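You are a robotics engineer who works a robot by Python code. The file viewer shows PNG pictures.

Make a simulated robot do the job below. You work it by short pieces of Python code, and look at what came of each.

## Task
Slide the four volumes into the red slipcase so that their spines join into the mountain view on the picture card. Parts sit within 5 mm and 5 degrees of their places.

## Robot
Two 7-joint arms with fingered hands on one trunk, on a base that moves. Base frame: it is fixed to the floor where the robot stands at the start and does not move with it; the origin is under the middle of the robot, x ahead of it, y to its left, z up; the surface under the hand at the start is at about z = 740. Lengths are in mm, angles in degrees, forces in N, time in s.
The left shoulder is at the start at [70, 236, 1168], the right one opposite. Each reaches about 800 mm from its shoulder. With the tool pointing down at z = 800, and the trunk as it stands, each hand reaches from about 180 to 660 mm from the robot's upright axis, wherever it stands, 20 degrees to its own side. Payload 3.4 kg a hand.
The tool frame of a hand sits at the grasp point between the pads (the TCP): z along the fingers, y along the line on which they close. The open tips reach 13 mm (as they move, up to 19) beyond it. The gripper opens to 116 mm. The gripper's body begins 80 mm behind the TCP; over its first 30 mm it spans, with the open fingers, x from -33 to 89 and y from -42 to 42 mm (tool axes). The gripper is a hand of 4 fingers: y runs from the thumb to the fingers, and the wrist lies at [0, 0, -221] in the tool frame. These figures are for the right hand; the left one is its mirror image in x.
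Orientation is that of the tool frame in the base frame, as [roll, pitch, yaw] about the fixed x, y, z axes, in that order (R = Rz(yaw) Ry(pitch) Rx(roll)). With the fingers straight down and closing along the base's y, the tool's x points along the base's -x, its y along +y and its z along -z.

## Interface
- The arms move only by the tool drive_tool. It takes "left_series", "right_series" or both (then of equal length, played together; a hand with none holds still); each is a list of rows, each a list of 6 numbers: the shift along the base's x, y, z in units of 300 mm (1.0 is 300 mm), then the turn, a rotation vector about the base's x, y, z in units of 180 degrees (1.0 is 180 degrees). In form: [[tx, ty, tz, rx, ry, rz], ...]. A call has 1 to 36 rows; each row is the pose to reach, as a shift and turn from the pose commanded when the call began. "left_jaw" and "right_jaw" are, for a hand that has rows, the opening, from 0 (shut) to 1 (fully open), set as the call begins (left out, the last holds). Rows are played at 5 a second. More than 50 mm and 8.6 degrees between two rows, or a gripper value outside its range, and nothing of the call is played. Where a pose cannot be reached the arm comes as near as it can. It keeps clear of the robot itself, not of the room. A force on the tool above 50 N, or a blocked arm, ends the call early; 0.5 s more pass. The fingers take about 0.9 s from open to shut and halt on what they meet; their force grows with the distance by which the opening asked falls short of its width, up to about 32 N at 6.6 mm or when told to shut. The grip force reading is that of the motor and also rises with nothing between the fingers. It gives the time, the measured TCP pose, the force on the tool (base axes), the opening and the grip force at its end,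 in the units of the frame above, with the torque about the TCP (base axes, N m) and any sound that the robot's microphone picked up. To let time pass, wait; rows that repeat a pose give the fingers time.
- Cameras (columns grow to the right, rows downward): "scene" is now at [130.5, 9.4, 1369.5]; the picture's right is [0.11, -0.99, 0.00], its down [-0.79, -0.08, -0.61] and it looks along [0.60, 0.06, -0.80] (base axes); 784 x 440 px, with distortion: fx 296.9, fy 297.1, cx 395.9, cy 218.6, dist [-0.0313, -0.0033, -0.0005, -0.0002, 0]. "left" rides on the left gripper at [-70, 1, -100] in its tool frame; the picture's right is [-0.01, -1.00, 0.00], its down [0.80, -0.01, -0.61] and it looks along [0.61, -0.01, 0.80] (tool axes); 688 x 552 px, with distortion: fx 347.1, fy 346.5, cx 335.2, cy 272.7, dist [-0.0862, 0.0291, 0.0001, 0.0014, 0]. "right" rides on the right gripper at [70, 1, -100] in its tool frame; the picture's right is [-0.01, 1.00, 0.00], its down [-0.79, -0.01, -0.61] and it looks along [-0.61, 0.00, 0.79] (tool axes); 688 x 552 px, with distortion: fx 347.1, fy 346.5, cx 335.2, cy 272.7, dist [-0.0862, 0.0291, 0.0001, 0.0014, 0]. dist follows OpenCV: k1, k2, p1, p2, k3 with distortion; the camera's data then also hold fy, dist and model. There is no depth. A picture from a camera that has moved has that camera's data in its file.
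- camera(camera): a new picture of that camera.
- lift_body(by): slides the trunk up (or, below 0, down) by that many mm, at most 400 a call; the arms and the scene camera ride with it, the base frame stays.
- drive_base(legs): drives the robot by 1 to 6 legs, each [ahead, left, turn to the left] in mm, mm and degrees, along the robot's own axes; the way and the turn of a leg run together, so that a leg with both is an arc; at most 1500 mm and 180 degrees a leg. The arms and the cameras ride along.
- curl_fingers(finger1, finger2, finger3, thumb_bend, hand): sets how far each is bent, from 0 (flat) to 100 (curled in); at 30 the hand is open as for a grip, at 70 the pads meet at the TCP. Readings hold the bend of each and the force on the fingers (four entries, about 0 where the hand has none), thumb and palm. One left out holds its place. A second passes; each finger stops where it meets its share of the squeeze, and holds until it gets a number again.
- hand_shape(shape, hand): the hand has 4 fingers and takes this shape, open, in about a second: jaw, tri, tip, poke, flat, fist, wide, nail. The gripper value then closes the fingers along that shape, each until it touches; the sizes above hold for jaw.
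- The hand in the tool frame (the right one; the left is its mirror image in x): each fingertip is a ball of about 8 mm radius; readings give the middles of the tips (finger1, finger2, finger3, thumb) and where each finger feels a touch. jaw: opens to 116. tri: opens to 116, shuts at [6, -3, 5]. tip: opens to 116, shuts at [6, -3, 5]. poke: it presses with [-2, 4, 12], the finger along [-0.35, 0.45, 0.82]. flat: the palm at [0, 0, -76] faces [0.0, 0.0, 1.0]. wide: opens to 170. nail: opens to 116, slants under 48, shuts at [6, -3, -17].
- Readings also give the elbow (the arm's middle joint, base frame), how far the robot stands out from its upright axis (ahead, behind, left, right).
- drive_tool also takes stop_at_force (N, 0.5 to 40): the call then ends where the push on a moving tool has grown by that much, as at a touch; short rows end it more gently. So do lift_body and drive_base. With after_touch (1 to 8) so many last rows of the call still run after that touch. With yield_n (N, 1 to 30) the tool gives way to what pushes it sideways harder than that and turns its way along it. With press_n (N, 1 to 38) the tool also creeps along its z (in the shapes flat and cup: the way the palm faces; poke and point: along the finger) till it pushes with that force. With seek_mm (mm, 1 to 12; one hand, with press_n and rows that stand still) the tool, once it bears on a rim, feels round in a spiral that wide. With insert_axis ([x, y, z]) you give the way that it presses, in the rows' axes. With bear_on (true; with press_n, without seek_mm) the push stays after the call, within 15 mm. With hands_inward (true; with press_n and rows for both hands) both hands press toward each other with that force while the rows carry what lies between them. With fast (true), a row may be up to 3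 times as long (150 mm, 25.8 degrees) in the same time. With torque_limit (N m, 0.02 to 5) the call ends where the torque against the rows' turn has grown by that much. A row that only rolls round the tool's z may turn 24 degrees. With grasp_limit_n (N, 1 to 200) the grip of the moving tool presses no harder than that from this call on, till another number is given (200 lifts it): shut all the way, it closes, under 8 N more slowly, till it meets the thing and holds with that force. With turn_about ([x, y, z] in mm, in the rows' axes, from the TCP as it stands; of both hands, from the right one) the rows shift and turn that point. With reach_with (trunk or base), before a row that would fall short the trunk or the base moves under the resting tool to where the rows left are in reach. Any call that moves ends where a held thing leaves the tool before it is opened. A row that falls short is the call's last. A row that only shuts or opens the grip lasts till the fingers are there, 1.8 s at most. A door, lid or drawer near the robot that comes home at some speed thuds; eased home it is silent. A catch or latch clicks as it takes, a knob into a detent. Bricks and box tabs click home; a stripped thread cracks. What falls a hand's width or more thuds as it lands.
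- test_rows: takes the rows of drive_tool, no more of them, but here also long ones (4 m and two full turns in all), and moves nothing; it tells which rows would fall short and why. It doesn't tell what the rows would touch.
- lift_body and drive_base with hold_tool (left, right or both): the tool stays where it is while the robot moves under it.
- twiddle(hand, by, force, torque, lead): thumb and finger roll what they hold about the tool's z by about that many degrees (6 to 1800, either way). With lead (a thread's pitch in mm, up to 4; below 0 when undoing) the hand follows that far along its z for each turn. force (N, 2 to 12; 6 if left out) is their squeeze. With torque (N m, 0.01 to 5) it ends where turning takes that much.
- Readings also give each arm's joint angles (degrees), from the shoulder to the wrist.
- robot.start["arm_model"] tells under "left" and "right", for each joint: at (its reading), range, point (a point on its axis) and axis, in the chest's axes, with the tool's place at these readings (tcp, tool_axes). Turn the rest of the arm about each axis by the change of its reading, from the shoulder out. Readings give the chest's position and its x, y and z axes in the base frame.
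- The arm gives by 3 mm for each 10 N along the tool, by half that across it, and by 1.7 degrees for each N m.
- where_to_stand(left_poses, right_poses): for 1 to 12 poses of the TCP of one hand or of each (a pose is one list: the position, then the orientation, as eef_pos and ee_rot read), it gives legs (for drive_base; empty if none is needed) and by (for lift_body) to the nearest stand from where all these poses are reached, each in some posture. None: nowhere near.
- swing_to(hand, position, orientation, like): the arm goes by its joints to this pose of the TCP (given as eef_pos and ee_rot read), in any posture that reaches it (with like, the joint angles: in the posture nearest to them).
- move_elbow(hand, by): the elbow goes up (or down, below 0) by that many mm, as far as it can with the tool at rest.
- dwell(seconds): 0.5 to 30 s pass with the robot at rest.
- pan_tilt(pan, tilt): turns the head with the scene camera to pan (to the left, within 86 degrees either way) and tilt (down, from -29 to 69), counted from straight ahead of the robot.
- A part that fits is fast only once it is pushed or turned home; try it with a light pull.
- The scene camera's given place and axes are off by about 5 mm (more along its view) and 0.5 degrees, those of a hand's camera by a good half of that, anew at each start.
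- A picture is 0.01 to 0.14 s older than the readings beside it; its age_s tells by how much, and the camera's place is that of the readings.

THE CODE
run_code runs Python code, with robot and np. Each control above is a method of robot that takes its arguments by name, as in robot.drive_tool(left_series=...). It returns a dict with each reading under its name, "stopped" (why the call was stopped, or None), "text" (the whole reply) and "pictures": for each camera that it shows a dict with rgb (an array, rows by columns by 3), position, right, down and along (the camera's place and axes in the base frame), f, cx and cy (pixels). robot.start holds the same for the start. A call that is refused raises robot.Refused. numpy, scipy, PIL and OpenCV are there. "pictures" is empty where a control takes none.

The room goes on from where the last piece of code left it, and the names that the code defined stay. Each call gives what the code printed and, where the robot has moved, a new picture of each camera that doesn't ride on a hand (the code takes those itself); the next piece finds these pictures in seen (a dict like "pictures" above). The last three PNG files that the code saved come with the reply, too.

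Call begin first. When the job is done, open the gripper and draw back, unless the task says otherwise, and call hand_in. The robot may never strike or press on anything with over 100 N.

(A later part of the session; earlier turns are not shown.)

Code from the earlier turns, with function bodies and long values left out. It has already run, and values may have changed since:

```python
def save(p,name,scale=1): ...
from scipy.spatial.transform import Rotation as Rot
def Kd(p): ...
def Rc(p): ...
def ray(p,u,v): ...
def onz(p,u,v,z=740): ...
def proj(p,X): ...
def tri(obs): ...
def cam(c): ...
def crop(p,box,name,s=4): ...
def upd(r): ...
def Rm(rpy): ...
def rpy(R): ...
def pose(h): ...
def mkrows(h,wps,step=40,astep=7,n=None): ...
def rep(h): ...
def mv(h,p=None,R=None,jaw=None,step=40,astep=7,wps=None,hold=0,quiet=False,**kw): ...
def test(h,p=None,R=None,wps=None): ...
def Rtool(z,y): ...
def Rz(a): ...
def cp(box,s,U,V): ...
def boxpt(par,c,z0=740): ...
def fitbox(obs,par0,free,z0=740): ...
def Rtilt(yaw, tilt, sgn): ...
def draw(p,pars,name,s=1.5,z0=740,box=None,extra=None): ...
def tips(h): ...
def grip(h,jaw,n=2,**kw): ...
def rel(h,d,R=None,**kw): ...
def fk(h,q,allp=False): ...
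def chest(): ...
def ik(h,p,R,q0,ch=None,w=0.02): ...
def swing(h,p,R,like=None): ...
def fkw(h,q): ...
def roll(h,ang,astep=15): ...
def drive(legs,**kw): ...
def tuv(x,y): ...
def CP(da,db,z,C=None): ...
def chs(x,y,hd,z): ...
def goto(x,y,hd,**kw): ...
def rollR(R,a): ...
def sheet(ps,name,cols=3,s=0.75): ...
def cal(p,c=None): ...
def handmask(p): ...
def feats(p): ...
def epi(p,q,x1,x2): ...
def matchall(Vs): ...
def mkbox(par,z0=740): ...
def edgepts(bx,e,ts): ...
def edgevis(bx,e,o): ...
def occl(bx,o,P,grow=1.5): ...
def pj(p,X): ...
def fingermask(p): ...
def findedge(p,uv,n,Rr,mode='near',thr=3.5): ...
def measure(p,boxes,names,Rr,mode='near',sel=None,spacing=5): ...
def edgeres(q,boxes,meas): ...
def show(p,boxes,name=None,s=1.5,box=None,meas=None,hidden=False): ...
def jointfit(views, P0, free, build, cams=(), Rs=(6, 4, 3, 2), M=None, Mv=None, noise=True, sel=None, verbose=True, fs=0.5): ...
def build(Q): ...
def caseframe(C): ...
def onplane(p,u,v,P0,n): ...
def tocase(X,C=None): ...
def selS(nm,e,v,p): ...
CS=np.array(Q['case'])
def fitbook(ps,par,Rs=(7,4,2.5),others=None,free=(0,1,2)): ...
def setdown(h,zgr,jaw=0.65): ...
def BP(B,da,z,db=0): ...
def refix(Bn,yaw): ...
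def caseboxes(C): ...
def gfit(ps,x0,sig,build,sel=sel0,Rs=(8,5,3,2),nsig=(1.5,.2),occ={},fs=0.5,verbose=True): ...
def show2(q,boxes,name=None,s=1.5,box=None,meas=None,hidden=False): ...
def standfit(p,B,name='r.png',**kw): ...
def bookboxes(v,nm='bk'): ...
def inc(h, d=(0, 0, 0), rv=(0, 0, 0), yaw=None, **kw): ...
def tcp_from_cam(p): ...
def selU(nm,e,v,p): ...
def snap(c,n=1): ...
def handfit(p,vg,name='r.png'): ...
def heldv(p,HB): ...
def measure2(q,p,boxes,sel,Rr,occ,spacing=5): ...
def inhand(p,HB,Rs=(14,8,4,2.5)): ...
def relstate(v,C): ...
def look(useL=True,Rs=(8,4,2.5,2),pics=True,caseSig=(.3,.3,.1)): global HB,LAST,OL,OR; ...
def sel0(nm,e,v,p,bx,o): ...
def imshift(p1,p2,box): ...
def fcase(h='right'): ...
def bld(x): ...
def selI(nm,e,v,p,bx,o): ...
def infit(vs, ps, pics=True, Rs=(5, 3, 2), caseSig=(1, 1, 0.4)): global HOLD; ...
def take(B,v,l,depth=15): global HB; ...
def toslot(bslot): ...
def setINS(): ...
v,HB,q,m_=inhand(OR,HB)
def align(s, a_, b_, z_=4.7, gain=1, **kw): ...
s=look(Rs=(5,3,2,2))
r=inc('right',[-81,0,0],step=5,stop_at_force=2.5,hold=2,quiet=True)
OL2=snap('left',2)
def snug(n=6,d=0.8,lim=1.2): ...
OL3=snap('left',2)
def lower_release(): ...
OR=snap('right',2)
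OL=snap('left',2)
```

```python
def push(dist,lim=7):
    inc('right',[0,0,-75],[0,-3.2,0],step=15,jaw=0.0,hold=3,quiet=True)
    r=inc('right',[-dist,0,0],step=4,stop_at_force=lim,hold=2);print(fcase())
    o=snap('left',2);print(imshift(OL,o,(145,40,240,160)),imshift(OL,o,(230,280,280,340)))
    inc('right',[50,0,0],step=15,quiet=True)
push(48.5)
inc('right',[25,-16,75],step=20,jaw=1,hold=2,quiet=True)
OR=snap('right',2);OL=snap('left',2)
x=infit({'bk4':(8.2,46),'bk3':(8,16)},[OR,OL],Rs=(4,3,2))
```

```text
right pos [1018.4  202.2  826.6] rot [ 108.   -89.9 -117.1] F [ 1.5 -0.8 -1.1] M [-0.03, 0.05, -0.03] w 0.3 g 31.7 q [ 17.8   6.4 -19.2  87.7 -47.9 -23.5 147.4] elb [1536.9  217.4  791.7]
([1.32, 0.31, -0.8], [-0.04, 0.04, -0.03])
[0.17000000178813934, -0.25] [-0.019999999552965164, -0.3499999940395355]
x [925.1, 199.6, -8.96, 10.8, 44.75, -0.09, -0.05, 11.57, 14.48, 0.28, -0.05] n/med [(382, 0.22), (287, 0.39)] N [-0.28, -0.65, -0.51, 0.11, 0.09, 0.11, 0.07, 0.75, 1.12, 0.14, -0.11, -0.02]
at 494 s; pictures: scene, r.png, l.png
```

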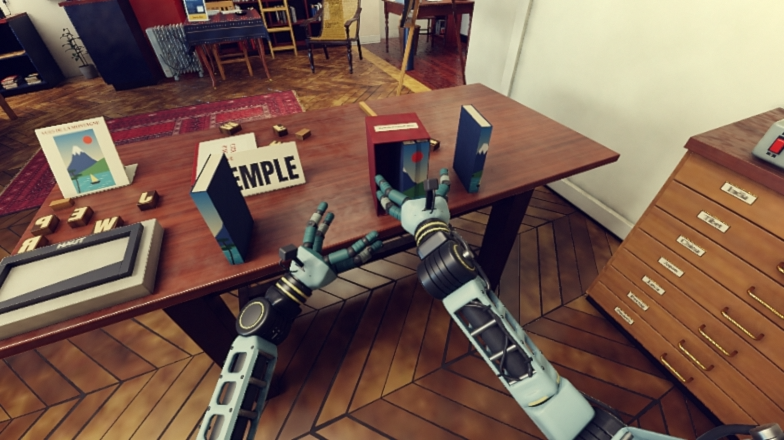

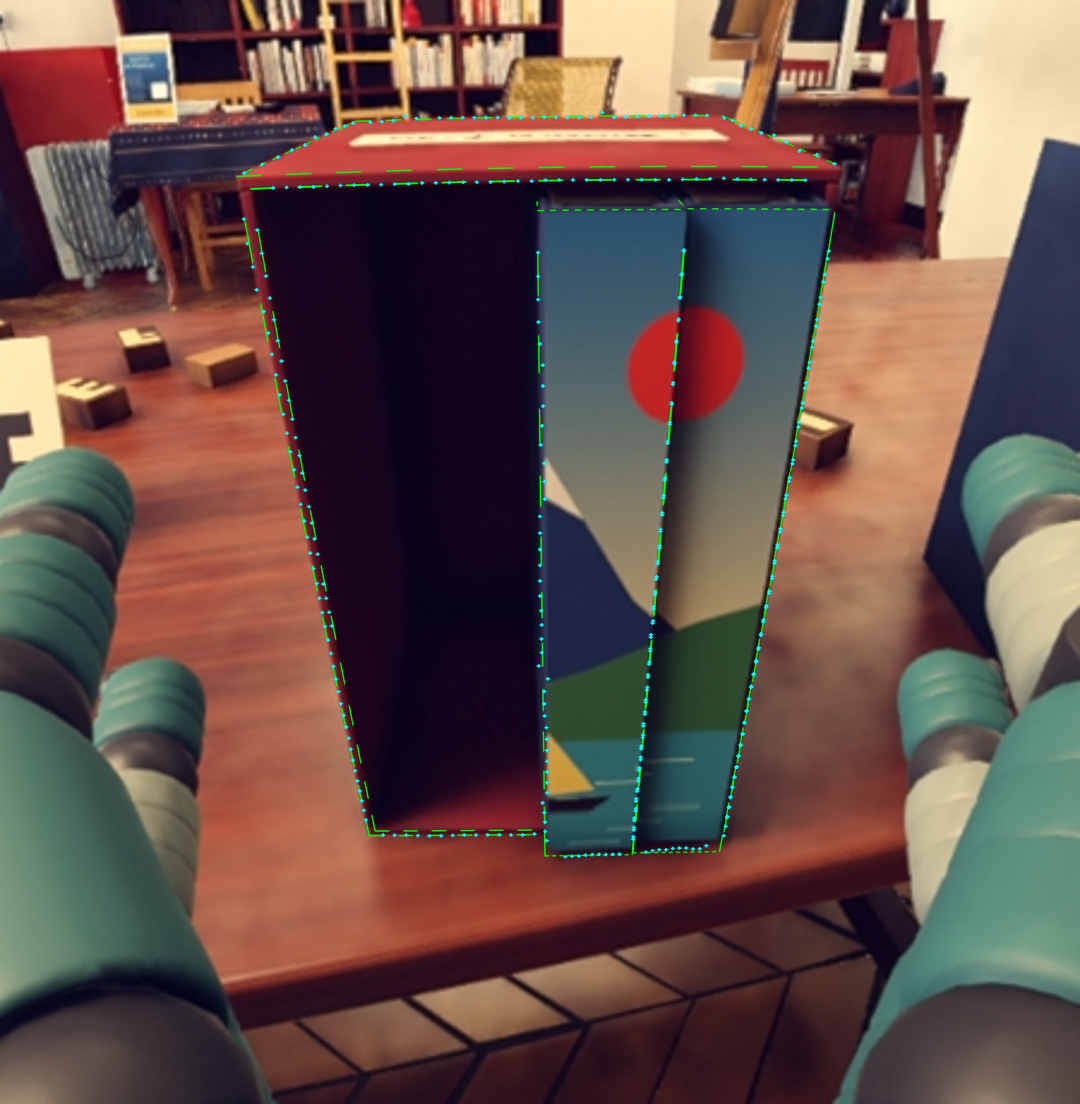

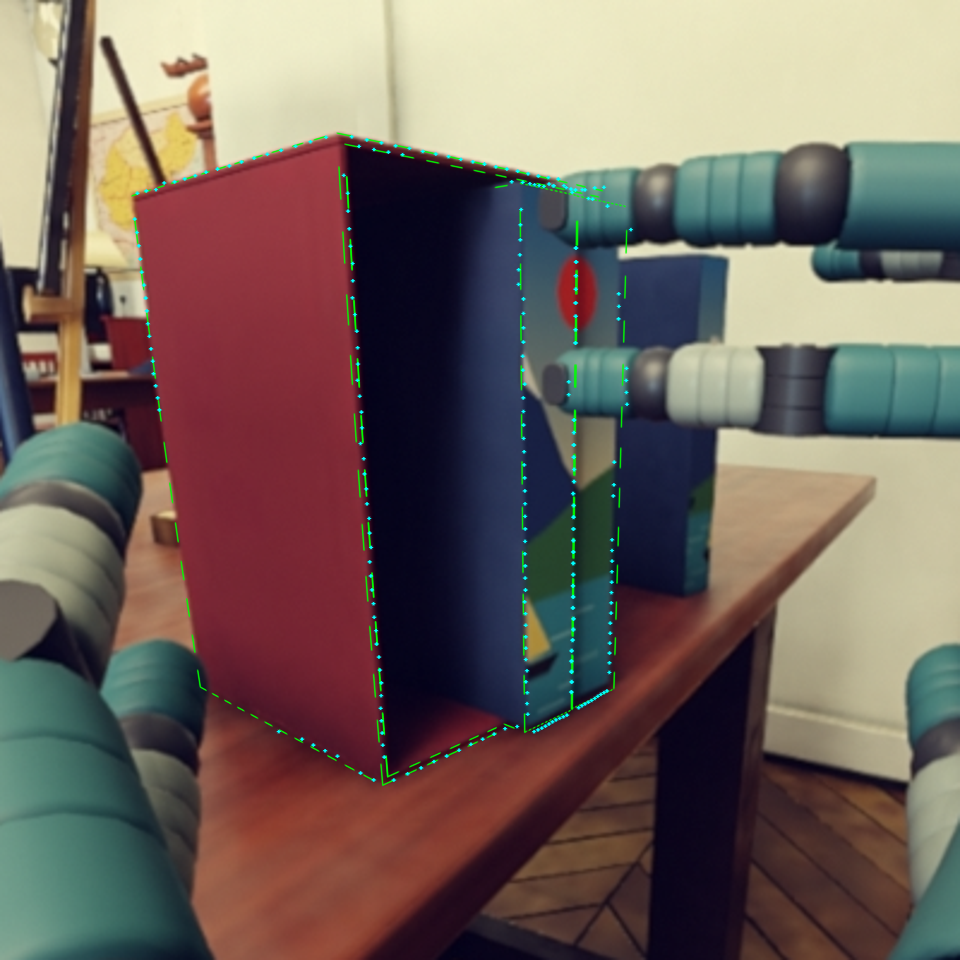

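```python
inc('right',[-20,16,0],step=10,hold=1,quiet=True)
OR=snap('right',4)
crop(OR,(140,60,490,150),'a.png',4.5)
crop(OR,(210,340,430,410),'b.png',7)
print(tocase(cal(OR)['position']))
```

```text
[175.   17.4 232.8]
at 495 s; pictures: scene, a.png, b.png
```

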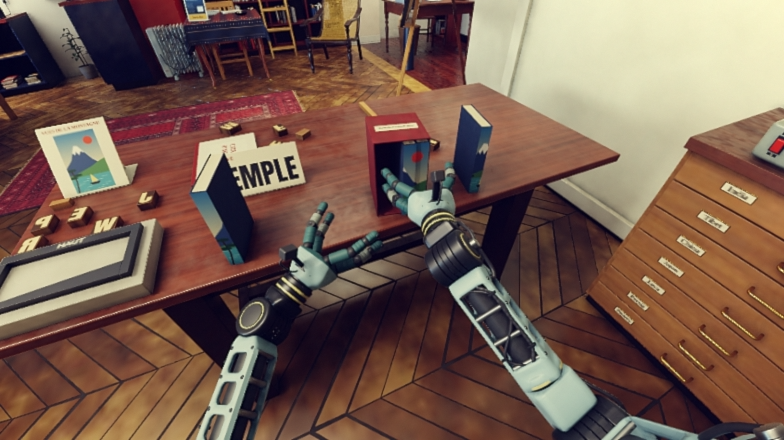

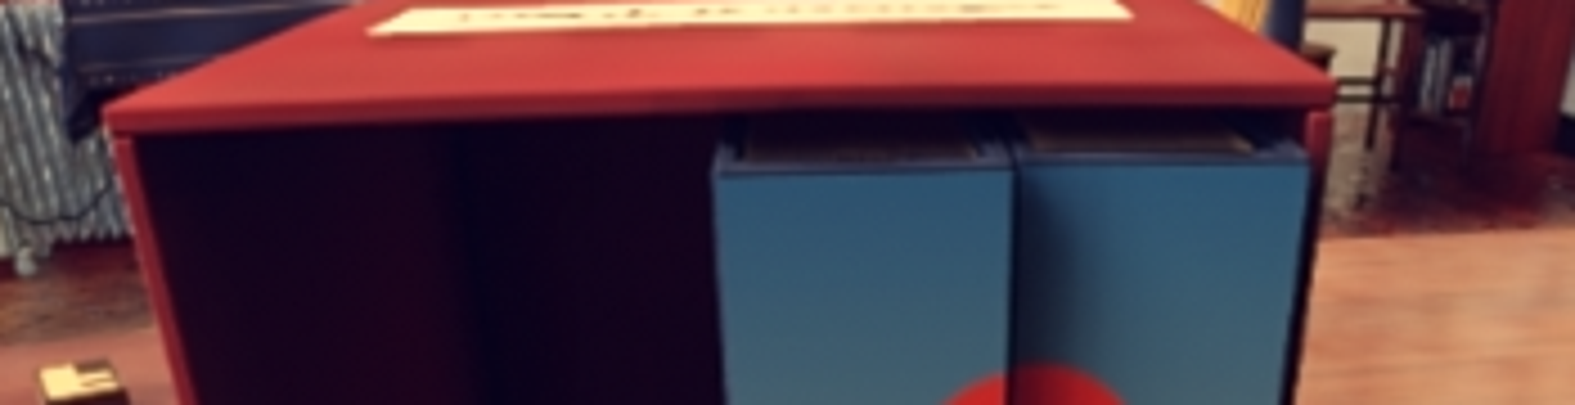

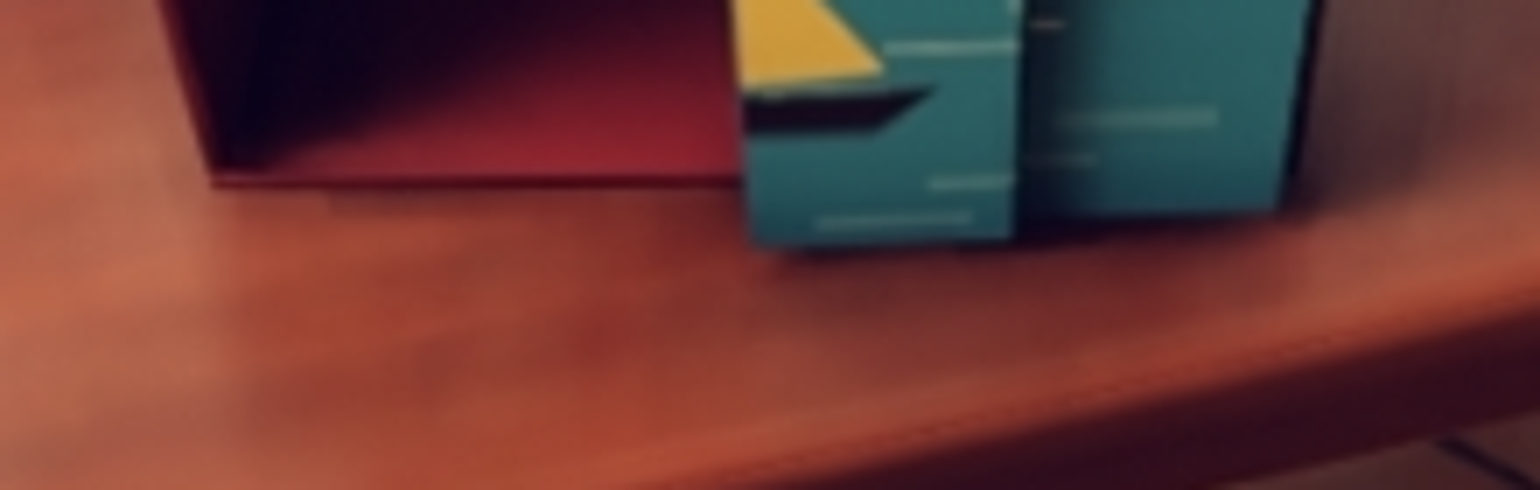

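```python
def backp(p,box,s,U,W,a_): 
    m,a,b_=caseframe(CS);return np.round(tocase(onplane(p,*cp(box,s,U,W),m+a*a_,a)),2).tolist()
for n,(bx,s_,U,W,a_) in dict(oTL=((140,60),4.5,104,111,0),iTL=((140,60),4.5,133,135,0),oTR=((140,60),4.5,1334,80,0),iTR=((140,60),4.5,1305,112,0),b3L=((140,60),4.5,713,175,11),b3R=((140,60),4.5,1015,171,11),b4L=((140,60),4.5,1015,168,7.5),b4R=((140,60),4.5,1309,163,7.5),oBL=((210,340),7,210,189,0),b3BL=((210,340),7,748,250,11),b3BR=((210,340),7,1017,243,11),b4BR=((210,340),7,1281,212,7.5)).items():
    print(n,backp(OR,bx,s_,U,W,a_))
```

```text
oTL [0.0, -61.26, 209.6]
iTL [-0.0, -58.85, 207.22]
oTR [-0.0, 64.05, 210.08]
iTR [0.0, 61.51, 207.08]
b3L [11.0, 1.95, 203.43]
b3R [11.0, 31.22, 203.4]
b4L [7.5, 31.5, 203.05]
b4R [7.5, 60.67, 203.52]
oBL [-0.0, -61.44, 3.93]
b3BL [11.0, 1.63, 7.08]
b3BR [11.0, 31.45, 7.84]
b4BR [7.5, 61.18, 7.99]
at 495 s; pictures: none, as the robot has not moved
```

```python
POS={'bk4':(7.5,45.7),'bk3':(11,15.6)};CS[:3]=[924.6,199.6,-8.92]
t=tocase(pose('right')[0])
inc('right',[178-t[0],0,0],step=25,quiet=True)
drive([[90,0,0]],hold_tool='left')
drive([[0,-190,0]])
print(tocase(pose('left')[0]),tocase(pose('right')[0]))
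B3=np.array([911.7,425.2,-8.9,140,30,200]);Rh=Rtilt(B3[2]+180,90,-1)
r=test('right',wps=[(BP(B3,100,162),Rh),(BP(B3,45,162),Rh),(BP(B3,-15,162),Rh),(BP(B3,120,175),Rh)])
assert 'every row' in r['text']
mv('right',wps=[(BP(B3,100,162),Rh),(BP(B3,45,162),Rh)],step=25,hold=1,jaw=0.55)
R_=snap('right',2)
v,l,ang=standfit(R_,B3)
```

```text
base [1588.0, -50.5, 171.4] [549.0, 263.0, 302.0, 376.0]
base [1616.5, 137.5, 171.5] [550.0, 263.0, 301.0, 376.0]
[144.7  57.3 114.4] [ 87.9 207.7 162.6]
every row is in reach
right fingertips at the last pose, as now bent (base frame): [[1105.0, 461.0, 933.0], [1104.0, 461.0, 895.0], [1084.0, 331.0, 895.0], [1084.0, 331.0, 933.0]]
right pos [1026.7  408.5  901.2] rot [ 123.9  -89.9 -132.7] F [-0.8 -0.4  0.4] M [0.0, 0.04, -0.01] w 64.6 g 0.0 q [ 11.4  16.9 -21.  113.7 -29.  -39.  133.9] elb [1513.2  461.9  787.1]
x [980.77, 413.31, 739.65, -9.47, 0.06, -0.01] n/med [(117, 0.17)] N []
TCP in book frame [44.44, 1.33, 161.84] tool rot [0.11, -0.15, 0.64]
at 503 s; pictures: scene, r.png
```

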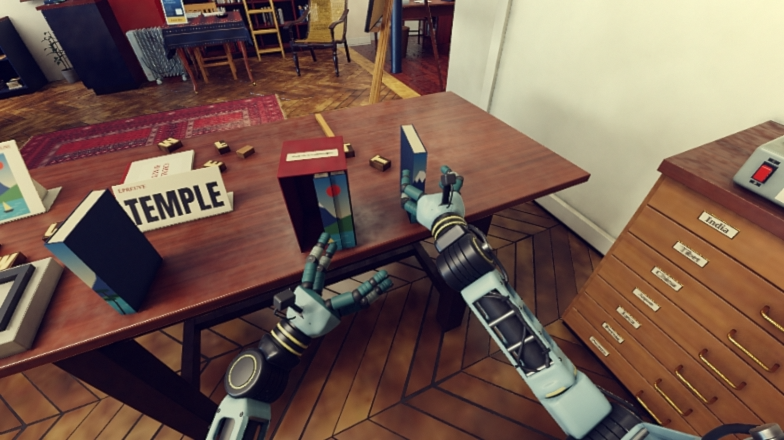

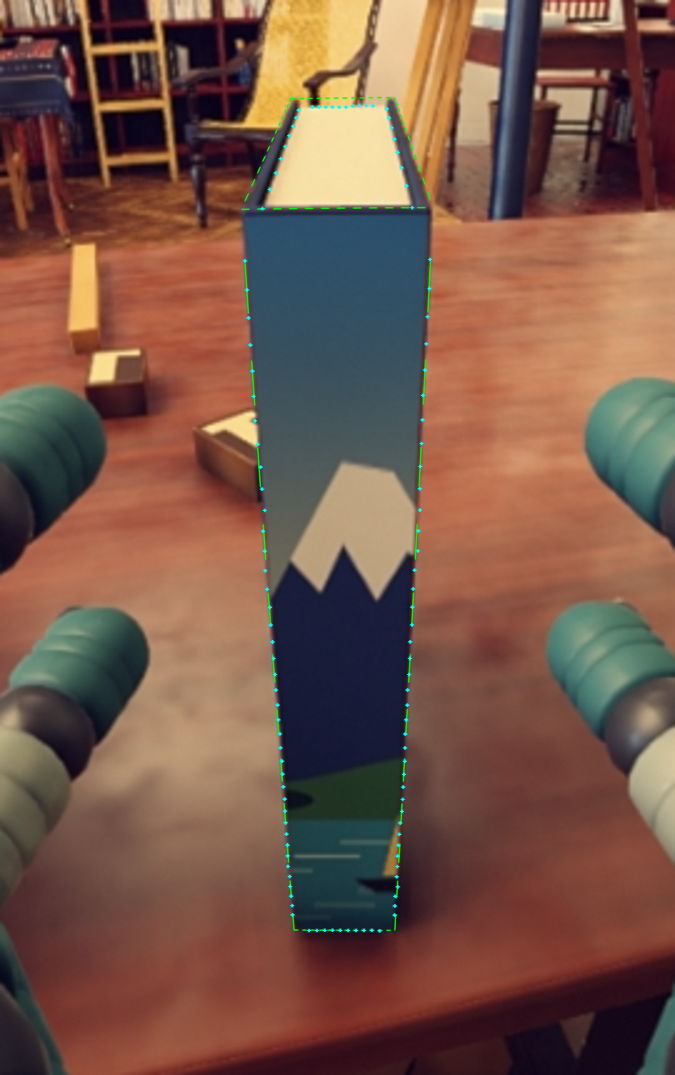

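```python
take(B3,v,l)
t=tocase(pose('right')[0]);print(t)
inc('right',[80-t[0],0,0],step=20)
def toslot(bslot):
    drive([[-90,0,0]],hold_tool='left')
    assert tocase(pose('right')[0])[0]>158
    drive([[0,190,0]])
    t=tocase(pose('right')[0]);print(t,tocase(pose('left')[0]))
    inc('right',[0,bslot-t[1],0],step=20,quiet=True)
    inc('right',[155-t[0],0,0])
    print(tocase(pose('right')[0]))
toslot(-20)
setINS()
POSE_L=(CP(140,-160,115),Rtilt(119,107,1))
mv('left',*POSE_L,quiet=True)
OR=snap('right',2)
v,HB,q,m_=inhand(OR,HB)
s=relstate(v,CS);print({k:np.round(w,1).tolist() for k,w in s.items()})
align(s,25,-20,5.5)
s=look(Rs=(5,3,2,2))
```

```text
x [980.98, 412.62, 738.3, -9.45, 0.27, -0.06] n/med [(112, 0.15)] N []
TCP in book frame [-14.84, -1.1, 161.05] tool rot [0.06, -0.25, 0.67]
right pos [966.5 416.6 899.7] rot [ 145.   -89.8 -154. ] F [ 0.2 -0.8 -0.5] M [0.0, -0.04, -0.06] w 26.6 g 32.2 q [ 22.   13.9 -21.7  98.7 -28.3 -34.4 134.9] elb [1466.7  453.2  804.3]
  tips [[18.9, 19.1, 4.6], [-19.2, 20.4, 3.6], [-19.3, -19.1, 3.9], [19.3, -19.1, 3.5]] ff [29.1, 28.4, 28.2, 0.0, 29.9, 0.0]
([-0.1, 0.31, -5.21], [-0.02, -0.29, 0.0])
x [984.28, 412.96, 754.78, -8.83, -0.81, -0.27] n/med [(106, 0.15)] N []
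TCP in book frame [-15.6, -0.57, 160.56] tool rot [0.06, 0.7, 0.08]
[-61.7 221.1 174.7]
right pos [1106.2  394.7  916.9] rot [-123.7  -89.7  114.9] F [-0.5  0.6 -5.2] M [-0.02, -0.31, 0.0] w 26.6 g 32.6 q [ -1.8  21.2 -20.8 132.9 -31.3 -45.7 133.8] elb [1578.   471.3  782.8]
base [1706.4, 125.7, 171.6] [639.0, 263.0, 289.0, 393.0]
base [1678.7, -64.6, 172.0] [639.0, 263.0, 290.0, 392.0]
[172.2  30.4 177.3] [ 148.7 -137.1  115.6]
right pos [1143.5  144.6  915.6] rot [-117.3  -89.9  108.7] F [-0.2  0.3 -5.9] M [-0.04, -0.32, 0.01] w 26.7 g 32.2 q [  4.1  12.2 -27.9 126.2 -38.4 -47.7 132.5] elb [1605.4  229.8  773.6]
[155.1 -20.4 176.1]
t 519.6 TCP in book [-15.0, -0.39, 160.69] tool rot [-0.01, 1.66, 0.15]
{'FT': [28.6, -21.1, 211.8], 'FB': [34.5, -21.7, 11.9], 'ST': [168.5, -20.6, 216.0], 'SB': [174.4, -21.2, 16.1], 'ang': [-0.2, -1.7, 0.2]}
d [ -4.7   0.8 -10. ] rv [0.19, 1.7, -0.19]
t 520.8 TCP in book [-15.01, -0.4, 160.68] tool rot [-0.01, 1.72, 0.16]
x [1157.37, 142.3, 745.45, -8.68, -0.32, -0.06, 924.51, 199.58, -8.97] n/med [(196, 0.22), (234, 0.12)] N [0.07, 0.81, -2.23, 0.2, 0.21, -0.05, 1.11, 0.67, 1.3, 0.29, 0.0, 0.13]
{'FT': [28.1, -20.8, 205.2], 'FB': [29.3, -21.0, 5.2], 'ST': [168.1, -20.1, 205.9], 'SB': [169.2, -20.3, 5.9], 'ang': [-0.1, -0.3, 0.3]}
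at 521 s; pictures: scene, r.png, l.png
```

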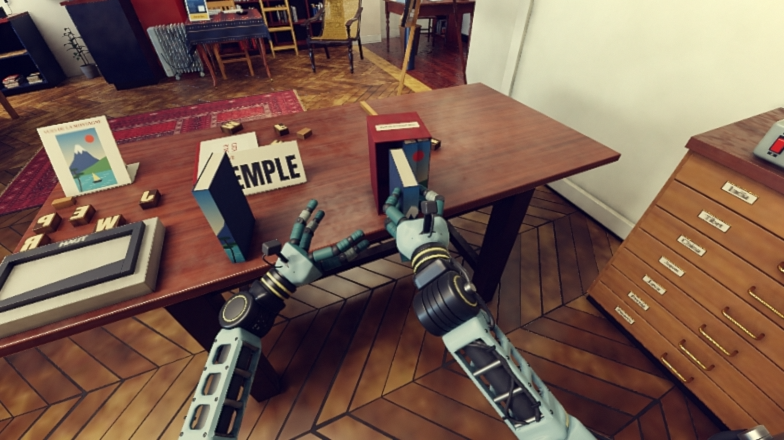

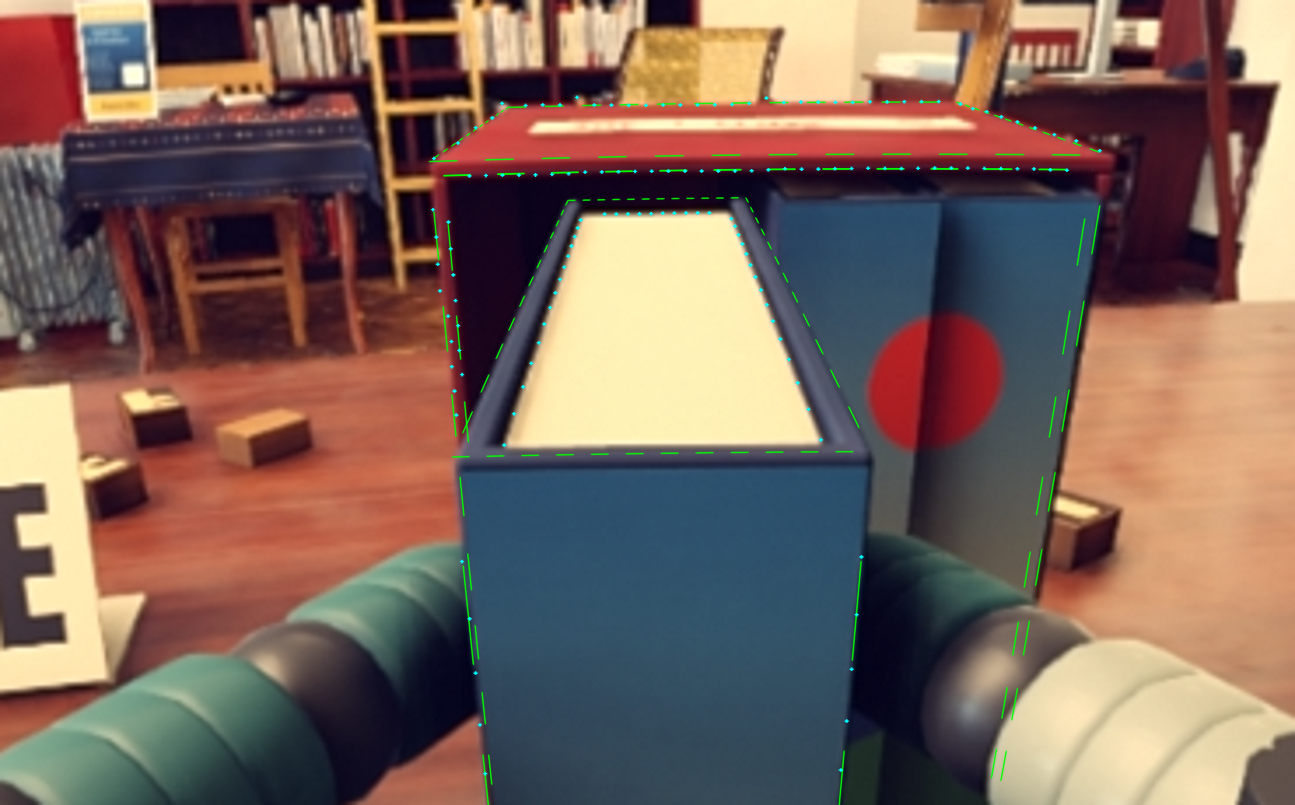

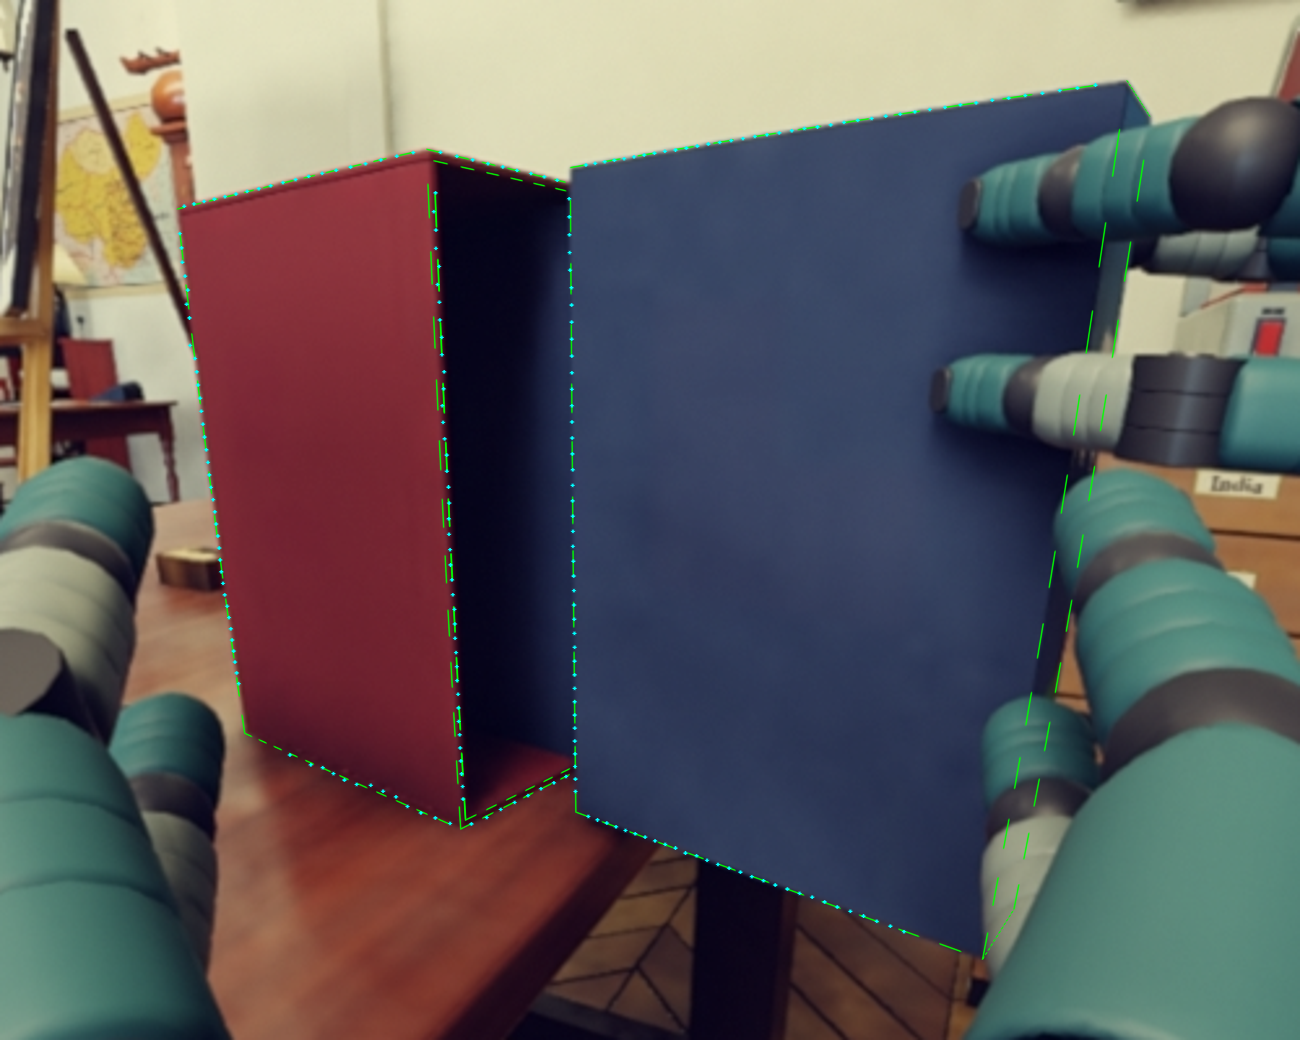

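```python
align(s,3,-19,5.0,gain=0.8)
s=look(Rs=(5,3,2,2))
```

```text
d [-25.4   1.4  -0.7] rv [0.04, 0.26, -0.23]
t 522.4 TCP in book [-14.73, -0.2, 160.66] tool rot [-0.1, 2.01, 0.45]
x [1128.36, 148.13, 744.66, -9.59, -0.16, 0.21, 924.55, 199.6, -8.94] n/med [(203, 0.16), (186, 0.13)] N [0.1, -0.25, -0.53, 0.08, -0.03, -0.0, 1.43, 1.69, -0.58, 0.33, -0.06, 0.11]
{'FT': [-0.9, -18.3, 204.8], 'FB': [-0.4, -17.6, 4.8], 'ST': [139.1, -19.9, 205.2], 'SB': [139.6, -19.2, 5.2], 'ang': [0.2, -0.2, -0.7]}
at 522 s; pictures: scene, r.png, l.png
```

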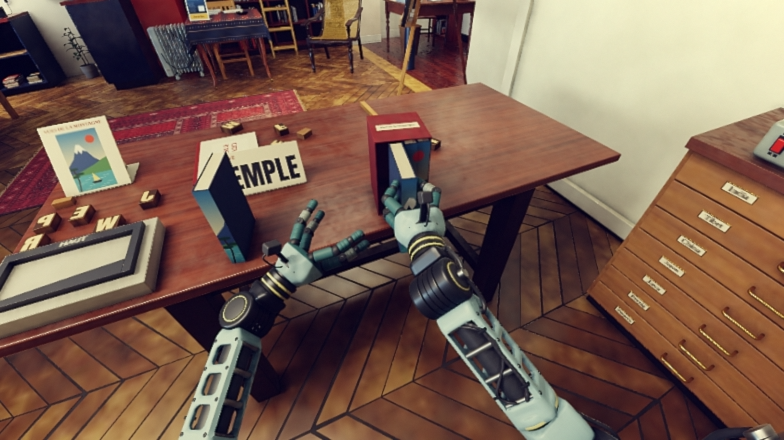

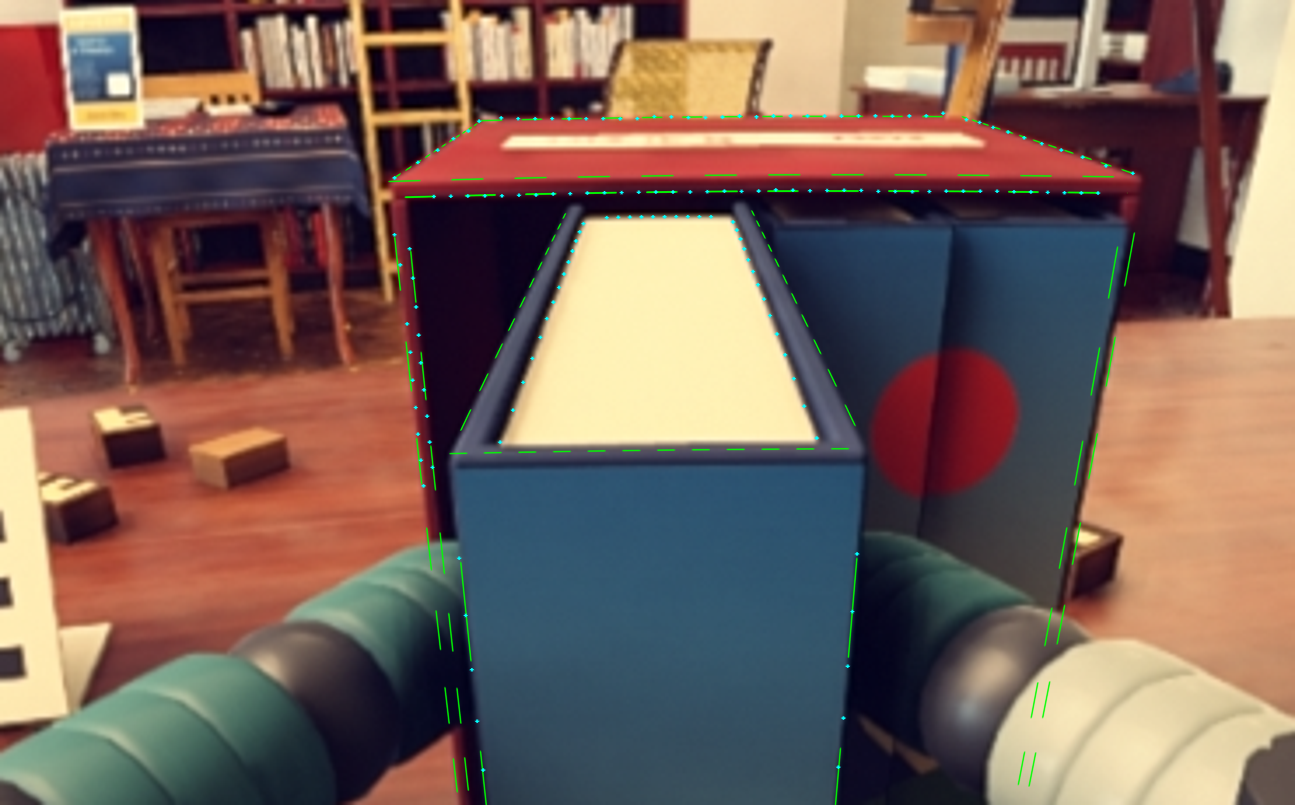

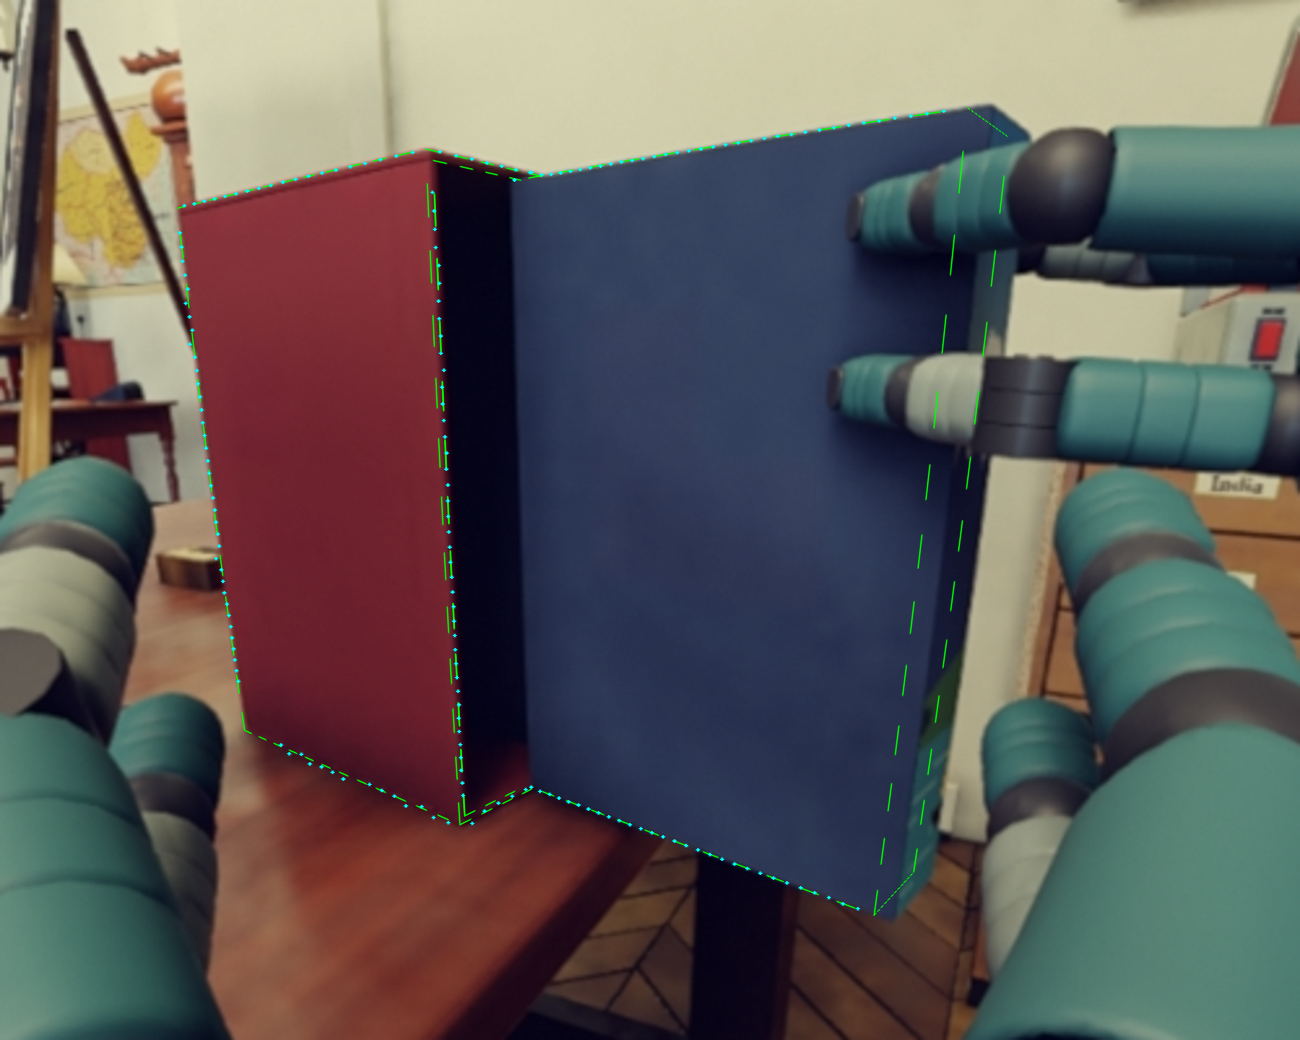

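```python
inc('right',[0,0.5,0],[-0.1,0.1,0.5],quiet=True)
r=inc('right',[-20,0,0],step=4,stop_at_force=2.5,hold=2,quiet=True);print(fcase())
assert not r['stopped']
r=inc('right',[-77,0,0],step=5,stop_at_force=2.5,hold=2,quiet=True);print(fcase())
assert not r['stopped']
OL2=snap('left',2);print(imshift(OL,OL2,(160,40,275,160)),imshift(OL,OL2,(230,270,290,330)))
inc('right',[0,2,-0.7],quiet=True)
snug(n=8,lim=2.2)
OR=snap('right',2);OL3=snap('left',2);print(imshift(OL,OL3,(160,40,275,160)),imshift(OL,OL3,(230,270,290,330)))
crop(OR,(160,60,620,230),'r.png',3.4)
```

```text
([-0.4, -0.2, -5.74], [-0.04, -0.3, 0.01])
([-0.06, -0.52, -5.63], [-0.0, -0.3, -0.02])
[0.05000000074505806, -0.14000000059604645] [0.4699999988079071, 0.1599999964237213]
([0.13, -0.35, -5.65], [0.03, -0.27, 0.02])
([0.13, -0.22, -5.7], [-0.02, -0.3, 0.04])
([0.19, -0.37, -5.48], [0.03, -0.28, 0.06])
([0.04, -1.08, -5.56], [-0.02, -0.3, 0.13])
([0.22, -1.35, -5.38], [-0.01, -0.31, 0.17])
([0.69, -1.92, -6.02], [-0.01, -0.3, 0.16])
([0.37, -3.19, -5.5], [0.0, -0.27, 0.17])
[0.4399999976158142, 0.5699999928474426] [1.4299999475479126, -0.25999999046325684]
at 537 s; pictures: scene, r.png
```

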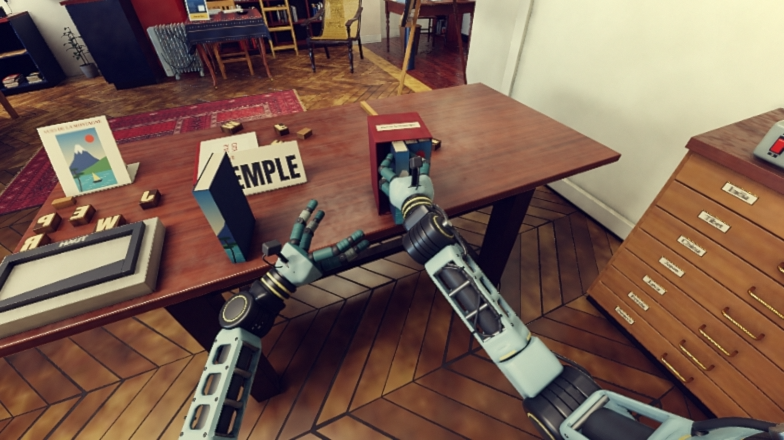

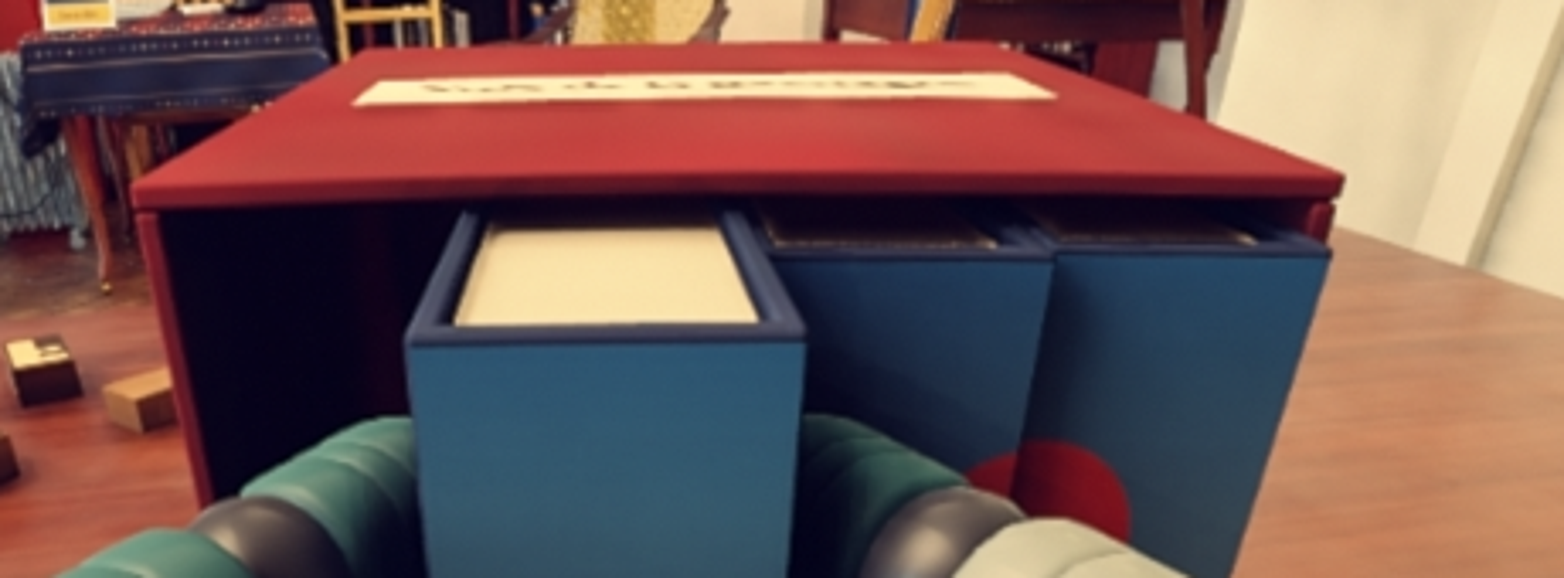

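```python
lower_release()
OR=snap('right',2);OL=snap('left',2)
x=infit({'bk4':(7.5,46),'bk3':(11,16),'bk2':(46,-14)},[OR,OL],Rs=(4,3,2))
print(tocase(OR['tcp'][0]))
```

```text
([0.22, -3.16, -4.6], [0.03, -0.3, 0.19])
([1.37, -4.25, -3.68], [-0.04, -0.29, 0.17])
([0.62, -3.95, -2.9], [-0.04, -0.21, 0.19])
([1.25, -3.9, -1.55], [-0.01, -0.26, 0.2])
right pos [1019.7  173.4  902.9] rot [ -2.5 -87.8  -6. ] F [-0.1  0.5  0.1] M [0.01, -0.01, 0.0] w 57.9 g 0.1 q [ 23.1   8.1 -24.1  95.5 -38.1 -33.4 139.6] elb [1520.8  227.2  807.2]
  tips [[18.4, 37.0, 5.1], [-19.5, 37.3, 3.7], [-19.3, -37.2, 5.6], [19.1, -36.7, 3.7]] ff [0.0, 0.1, 0.1, 0.1, 0.0, 0.0]
x [924.7, 199.83, -8.89, 6.17, 47.98, 0.03, -0.2, 7.59, 17.69, -0.0, -0.18, 45.68, -11.66, 0.21, -0.08] n/med [(281, 0.24), (257, 0.35)] N [-0.16, -0.75, -0.28, 0.16, 0.01, 0.05, -0.54, 1.07, -0.27, 0.26, 0.09, -0.08]
[ 72.9  -9.1 160.5]
at 546 s; pictures: scene, r.png, l.png
```

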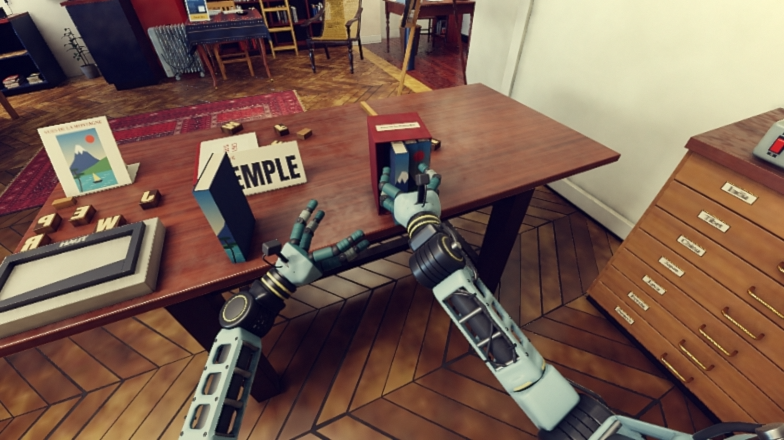

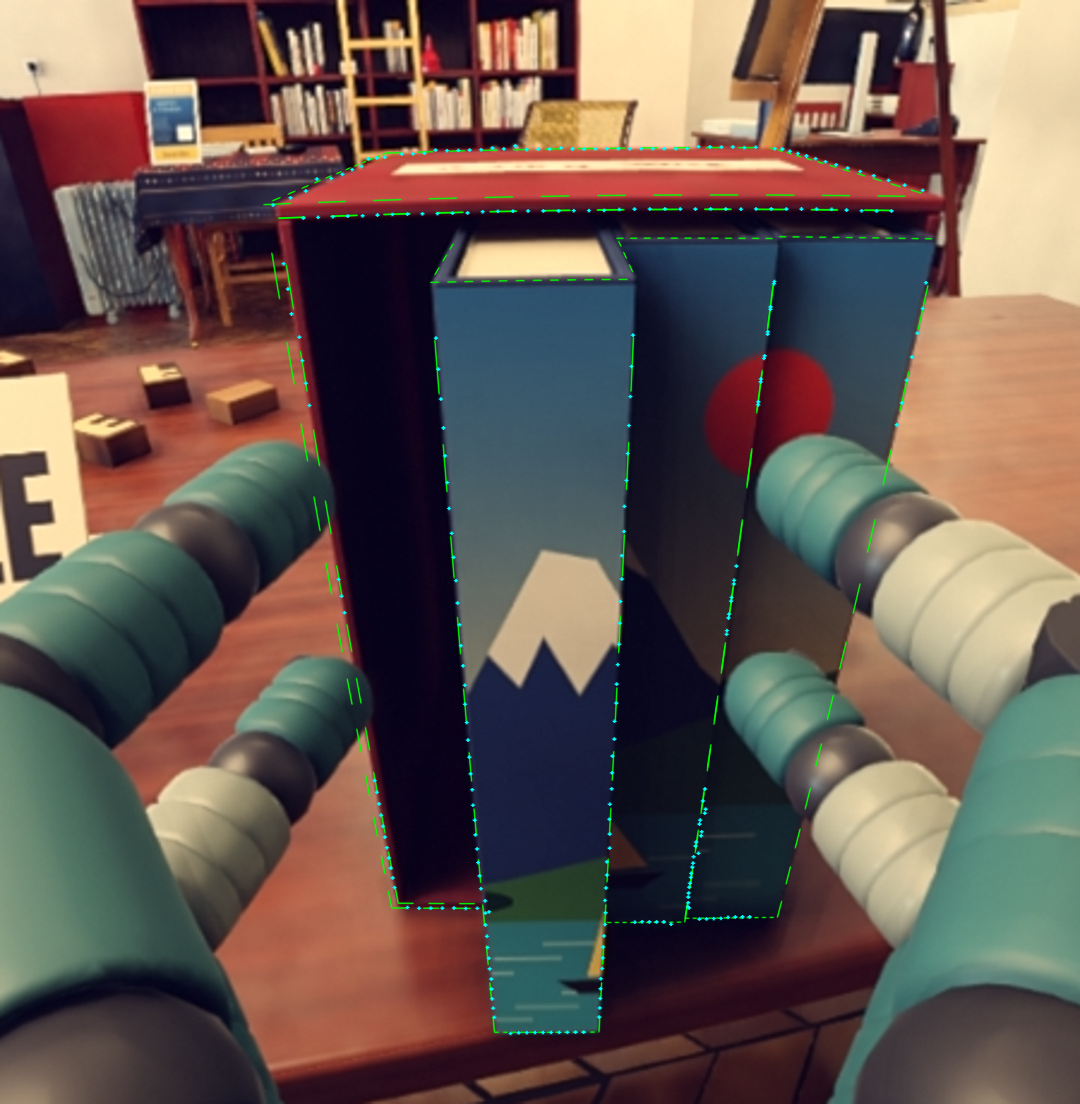

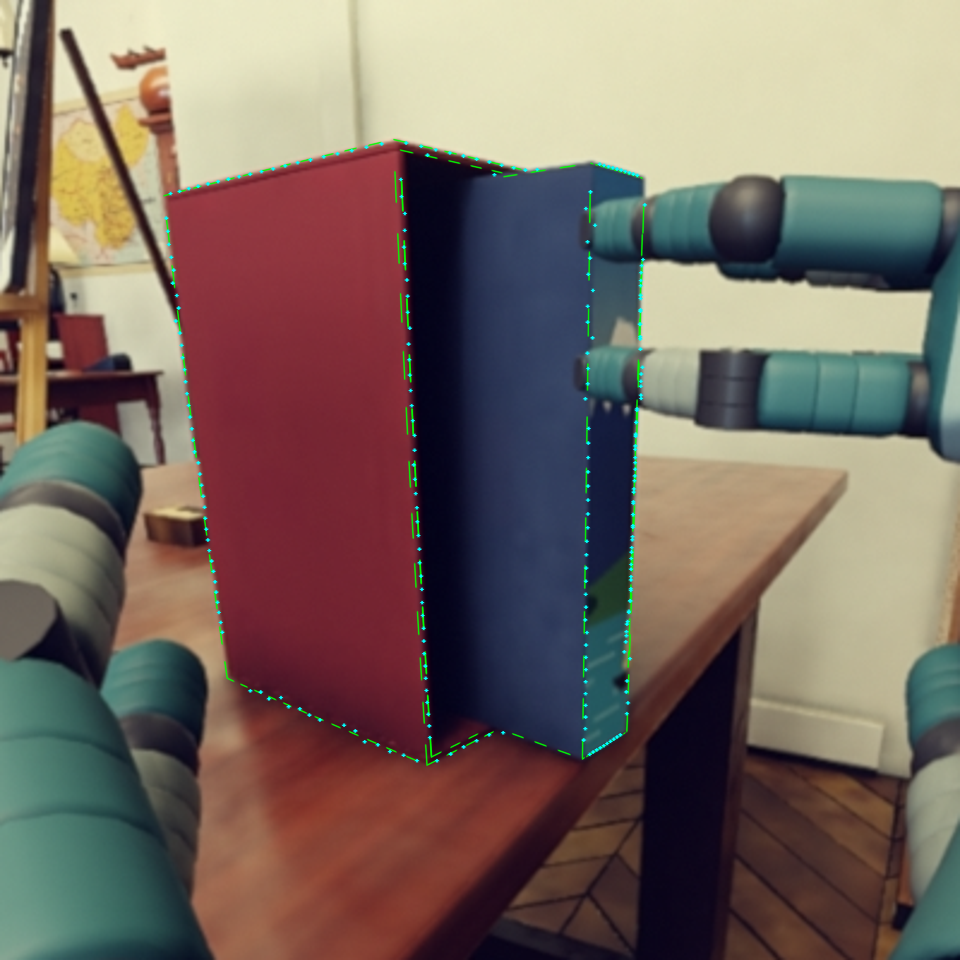

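```python
inc('right',[0,-2.5,0],quiet=True)
def push(dist,lim=7,pitch=-2.2):
    inc('right',[0,0,-75],[0,pitch,0],step=15,jaw=0.0,hold=3,quiet=True)
    r=inc('right',[-dist,0,0],step=4,stop_at_force=lim,hold=2);print(fcase())
    inc('right',[50,0,0],step=15,quiet=True)
push(45)
t=tocase(pose('right')[0])
inc('right',[85-t[0],-30-t[1],75],step=20,jaw=1,hold=2,quiet=True)
OR=snap('right',4);OL=snap('left',2)
CS[:3]=[924.7,200.8,-8.2]
x=infit({'bk4':(7.5,46),'bk3':(10,16),'bk2':(16,-14)},[OR,OL],Rs=(4,3,2),caseSig=(1.5,1.5,1))
crop(OR,(240,60,560,150),'a.png',4.8)
```

```text
right pos [1020.5  171.4  827.1] rot [ 103.9  -89.9 -112.4] F [ 1.8 -1.1 -0.7] M [-0.03, 0.01, 0.01] w 0.0 g 32.6 q [ 17.9   3.4 -20.7  86.8 -52.  -24.3 149.1] elb [1535.2  199.3  789.4]
([2.34, -0.16, -0.86], [-0.03, 0.01, 0.01])
x [925.91, 199.99, -9.05, 4.2, 47.12, 0.17, -0.04, 8.06, 16.57, 0.08, -0.09, 14.95, -14.17, 0.18, 0.05] n/med [(443, 0.27), (333, 0.35)] N [-1.41, 0.44, -0.05, 0.09, 0.05, 0.03, -0.57, -0.79, 3.55, 0.13, 0.12, 0.1]
at 555 s; pictures: scene, r.png, l.png, a.png
```

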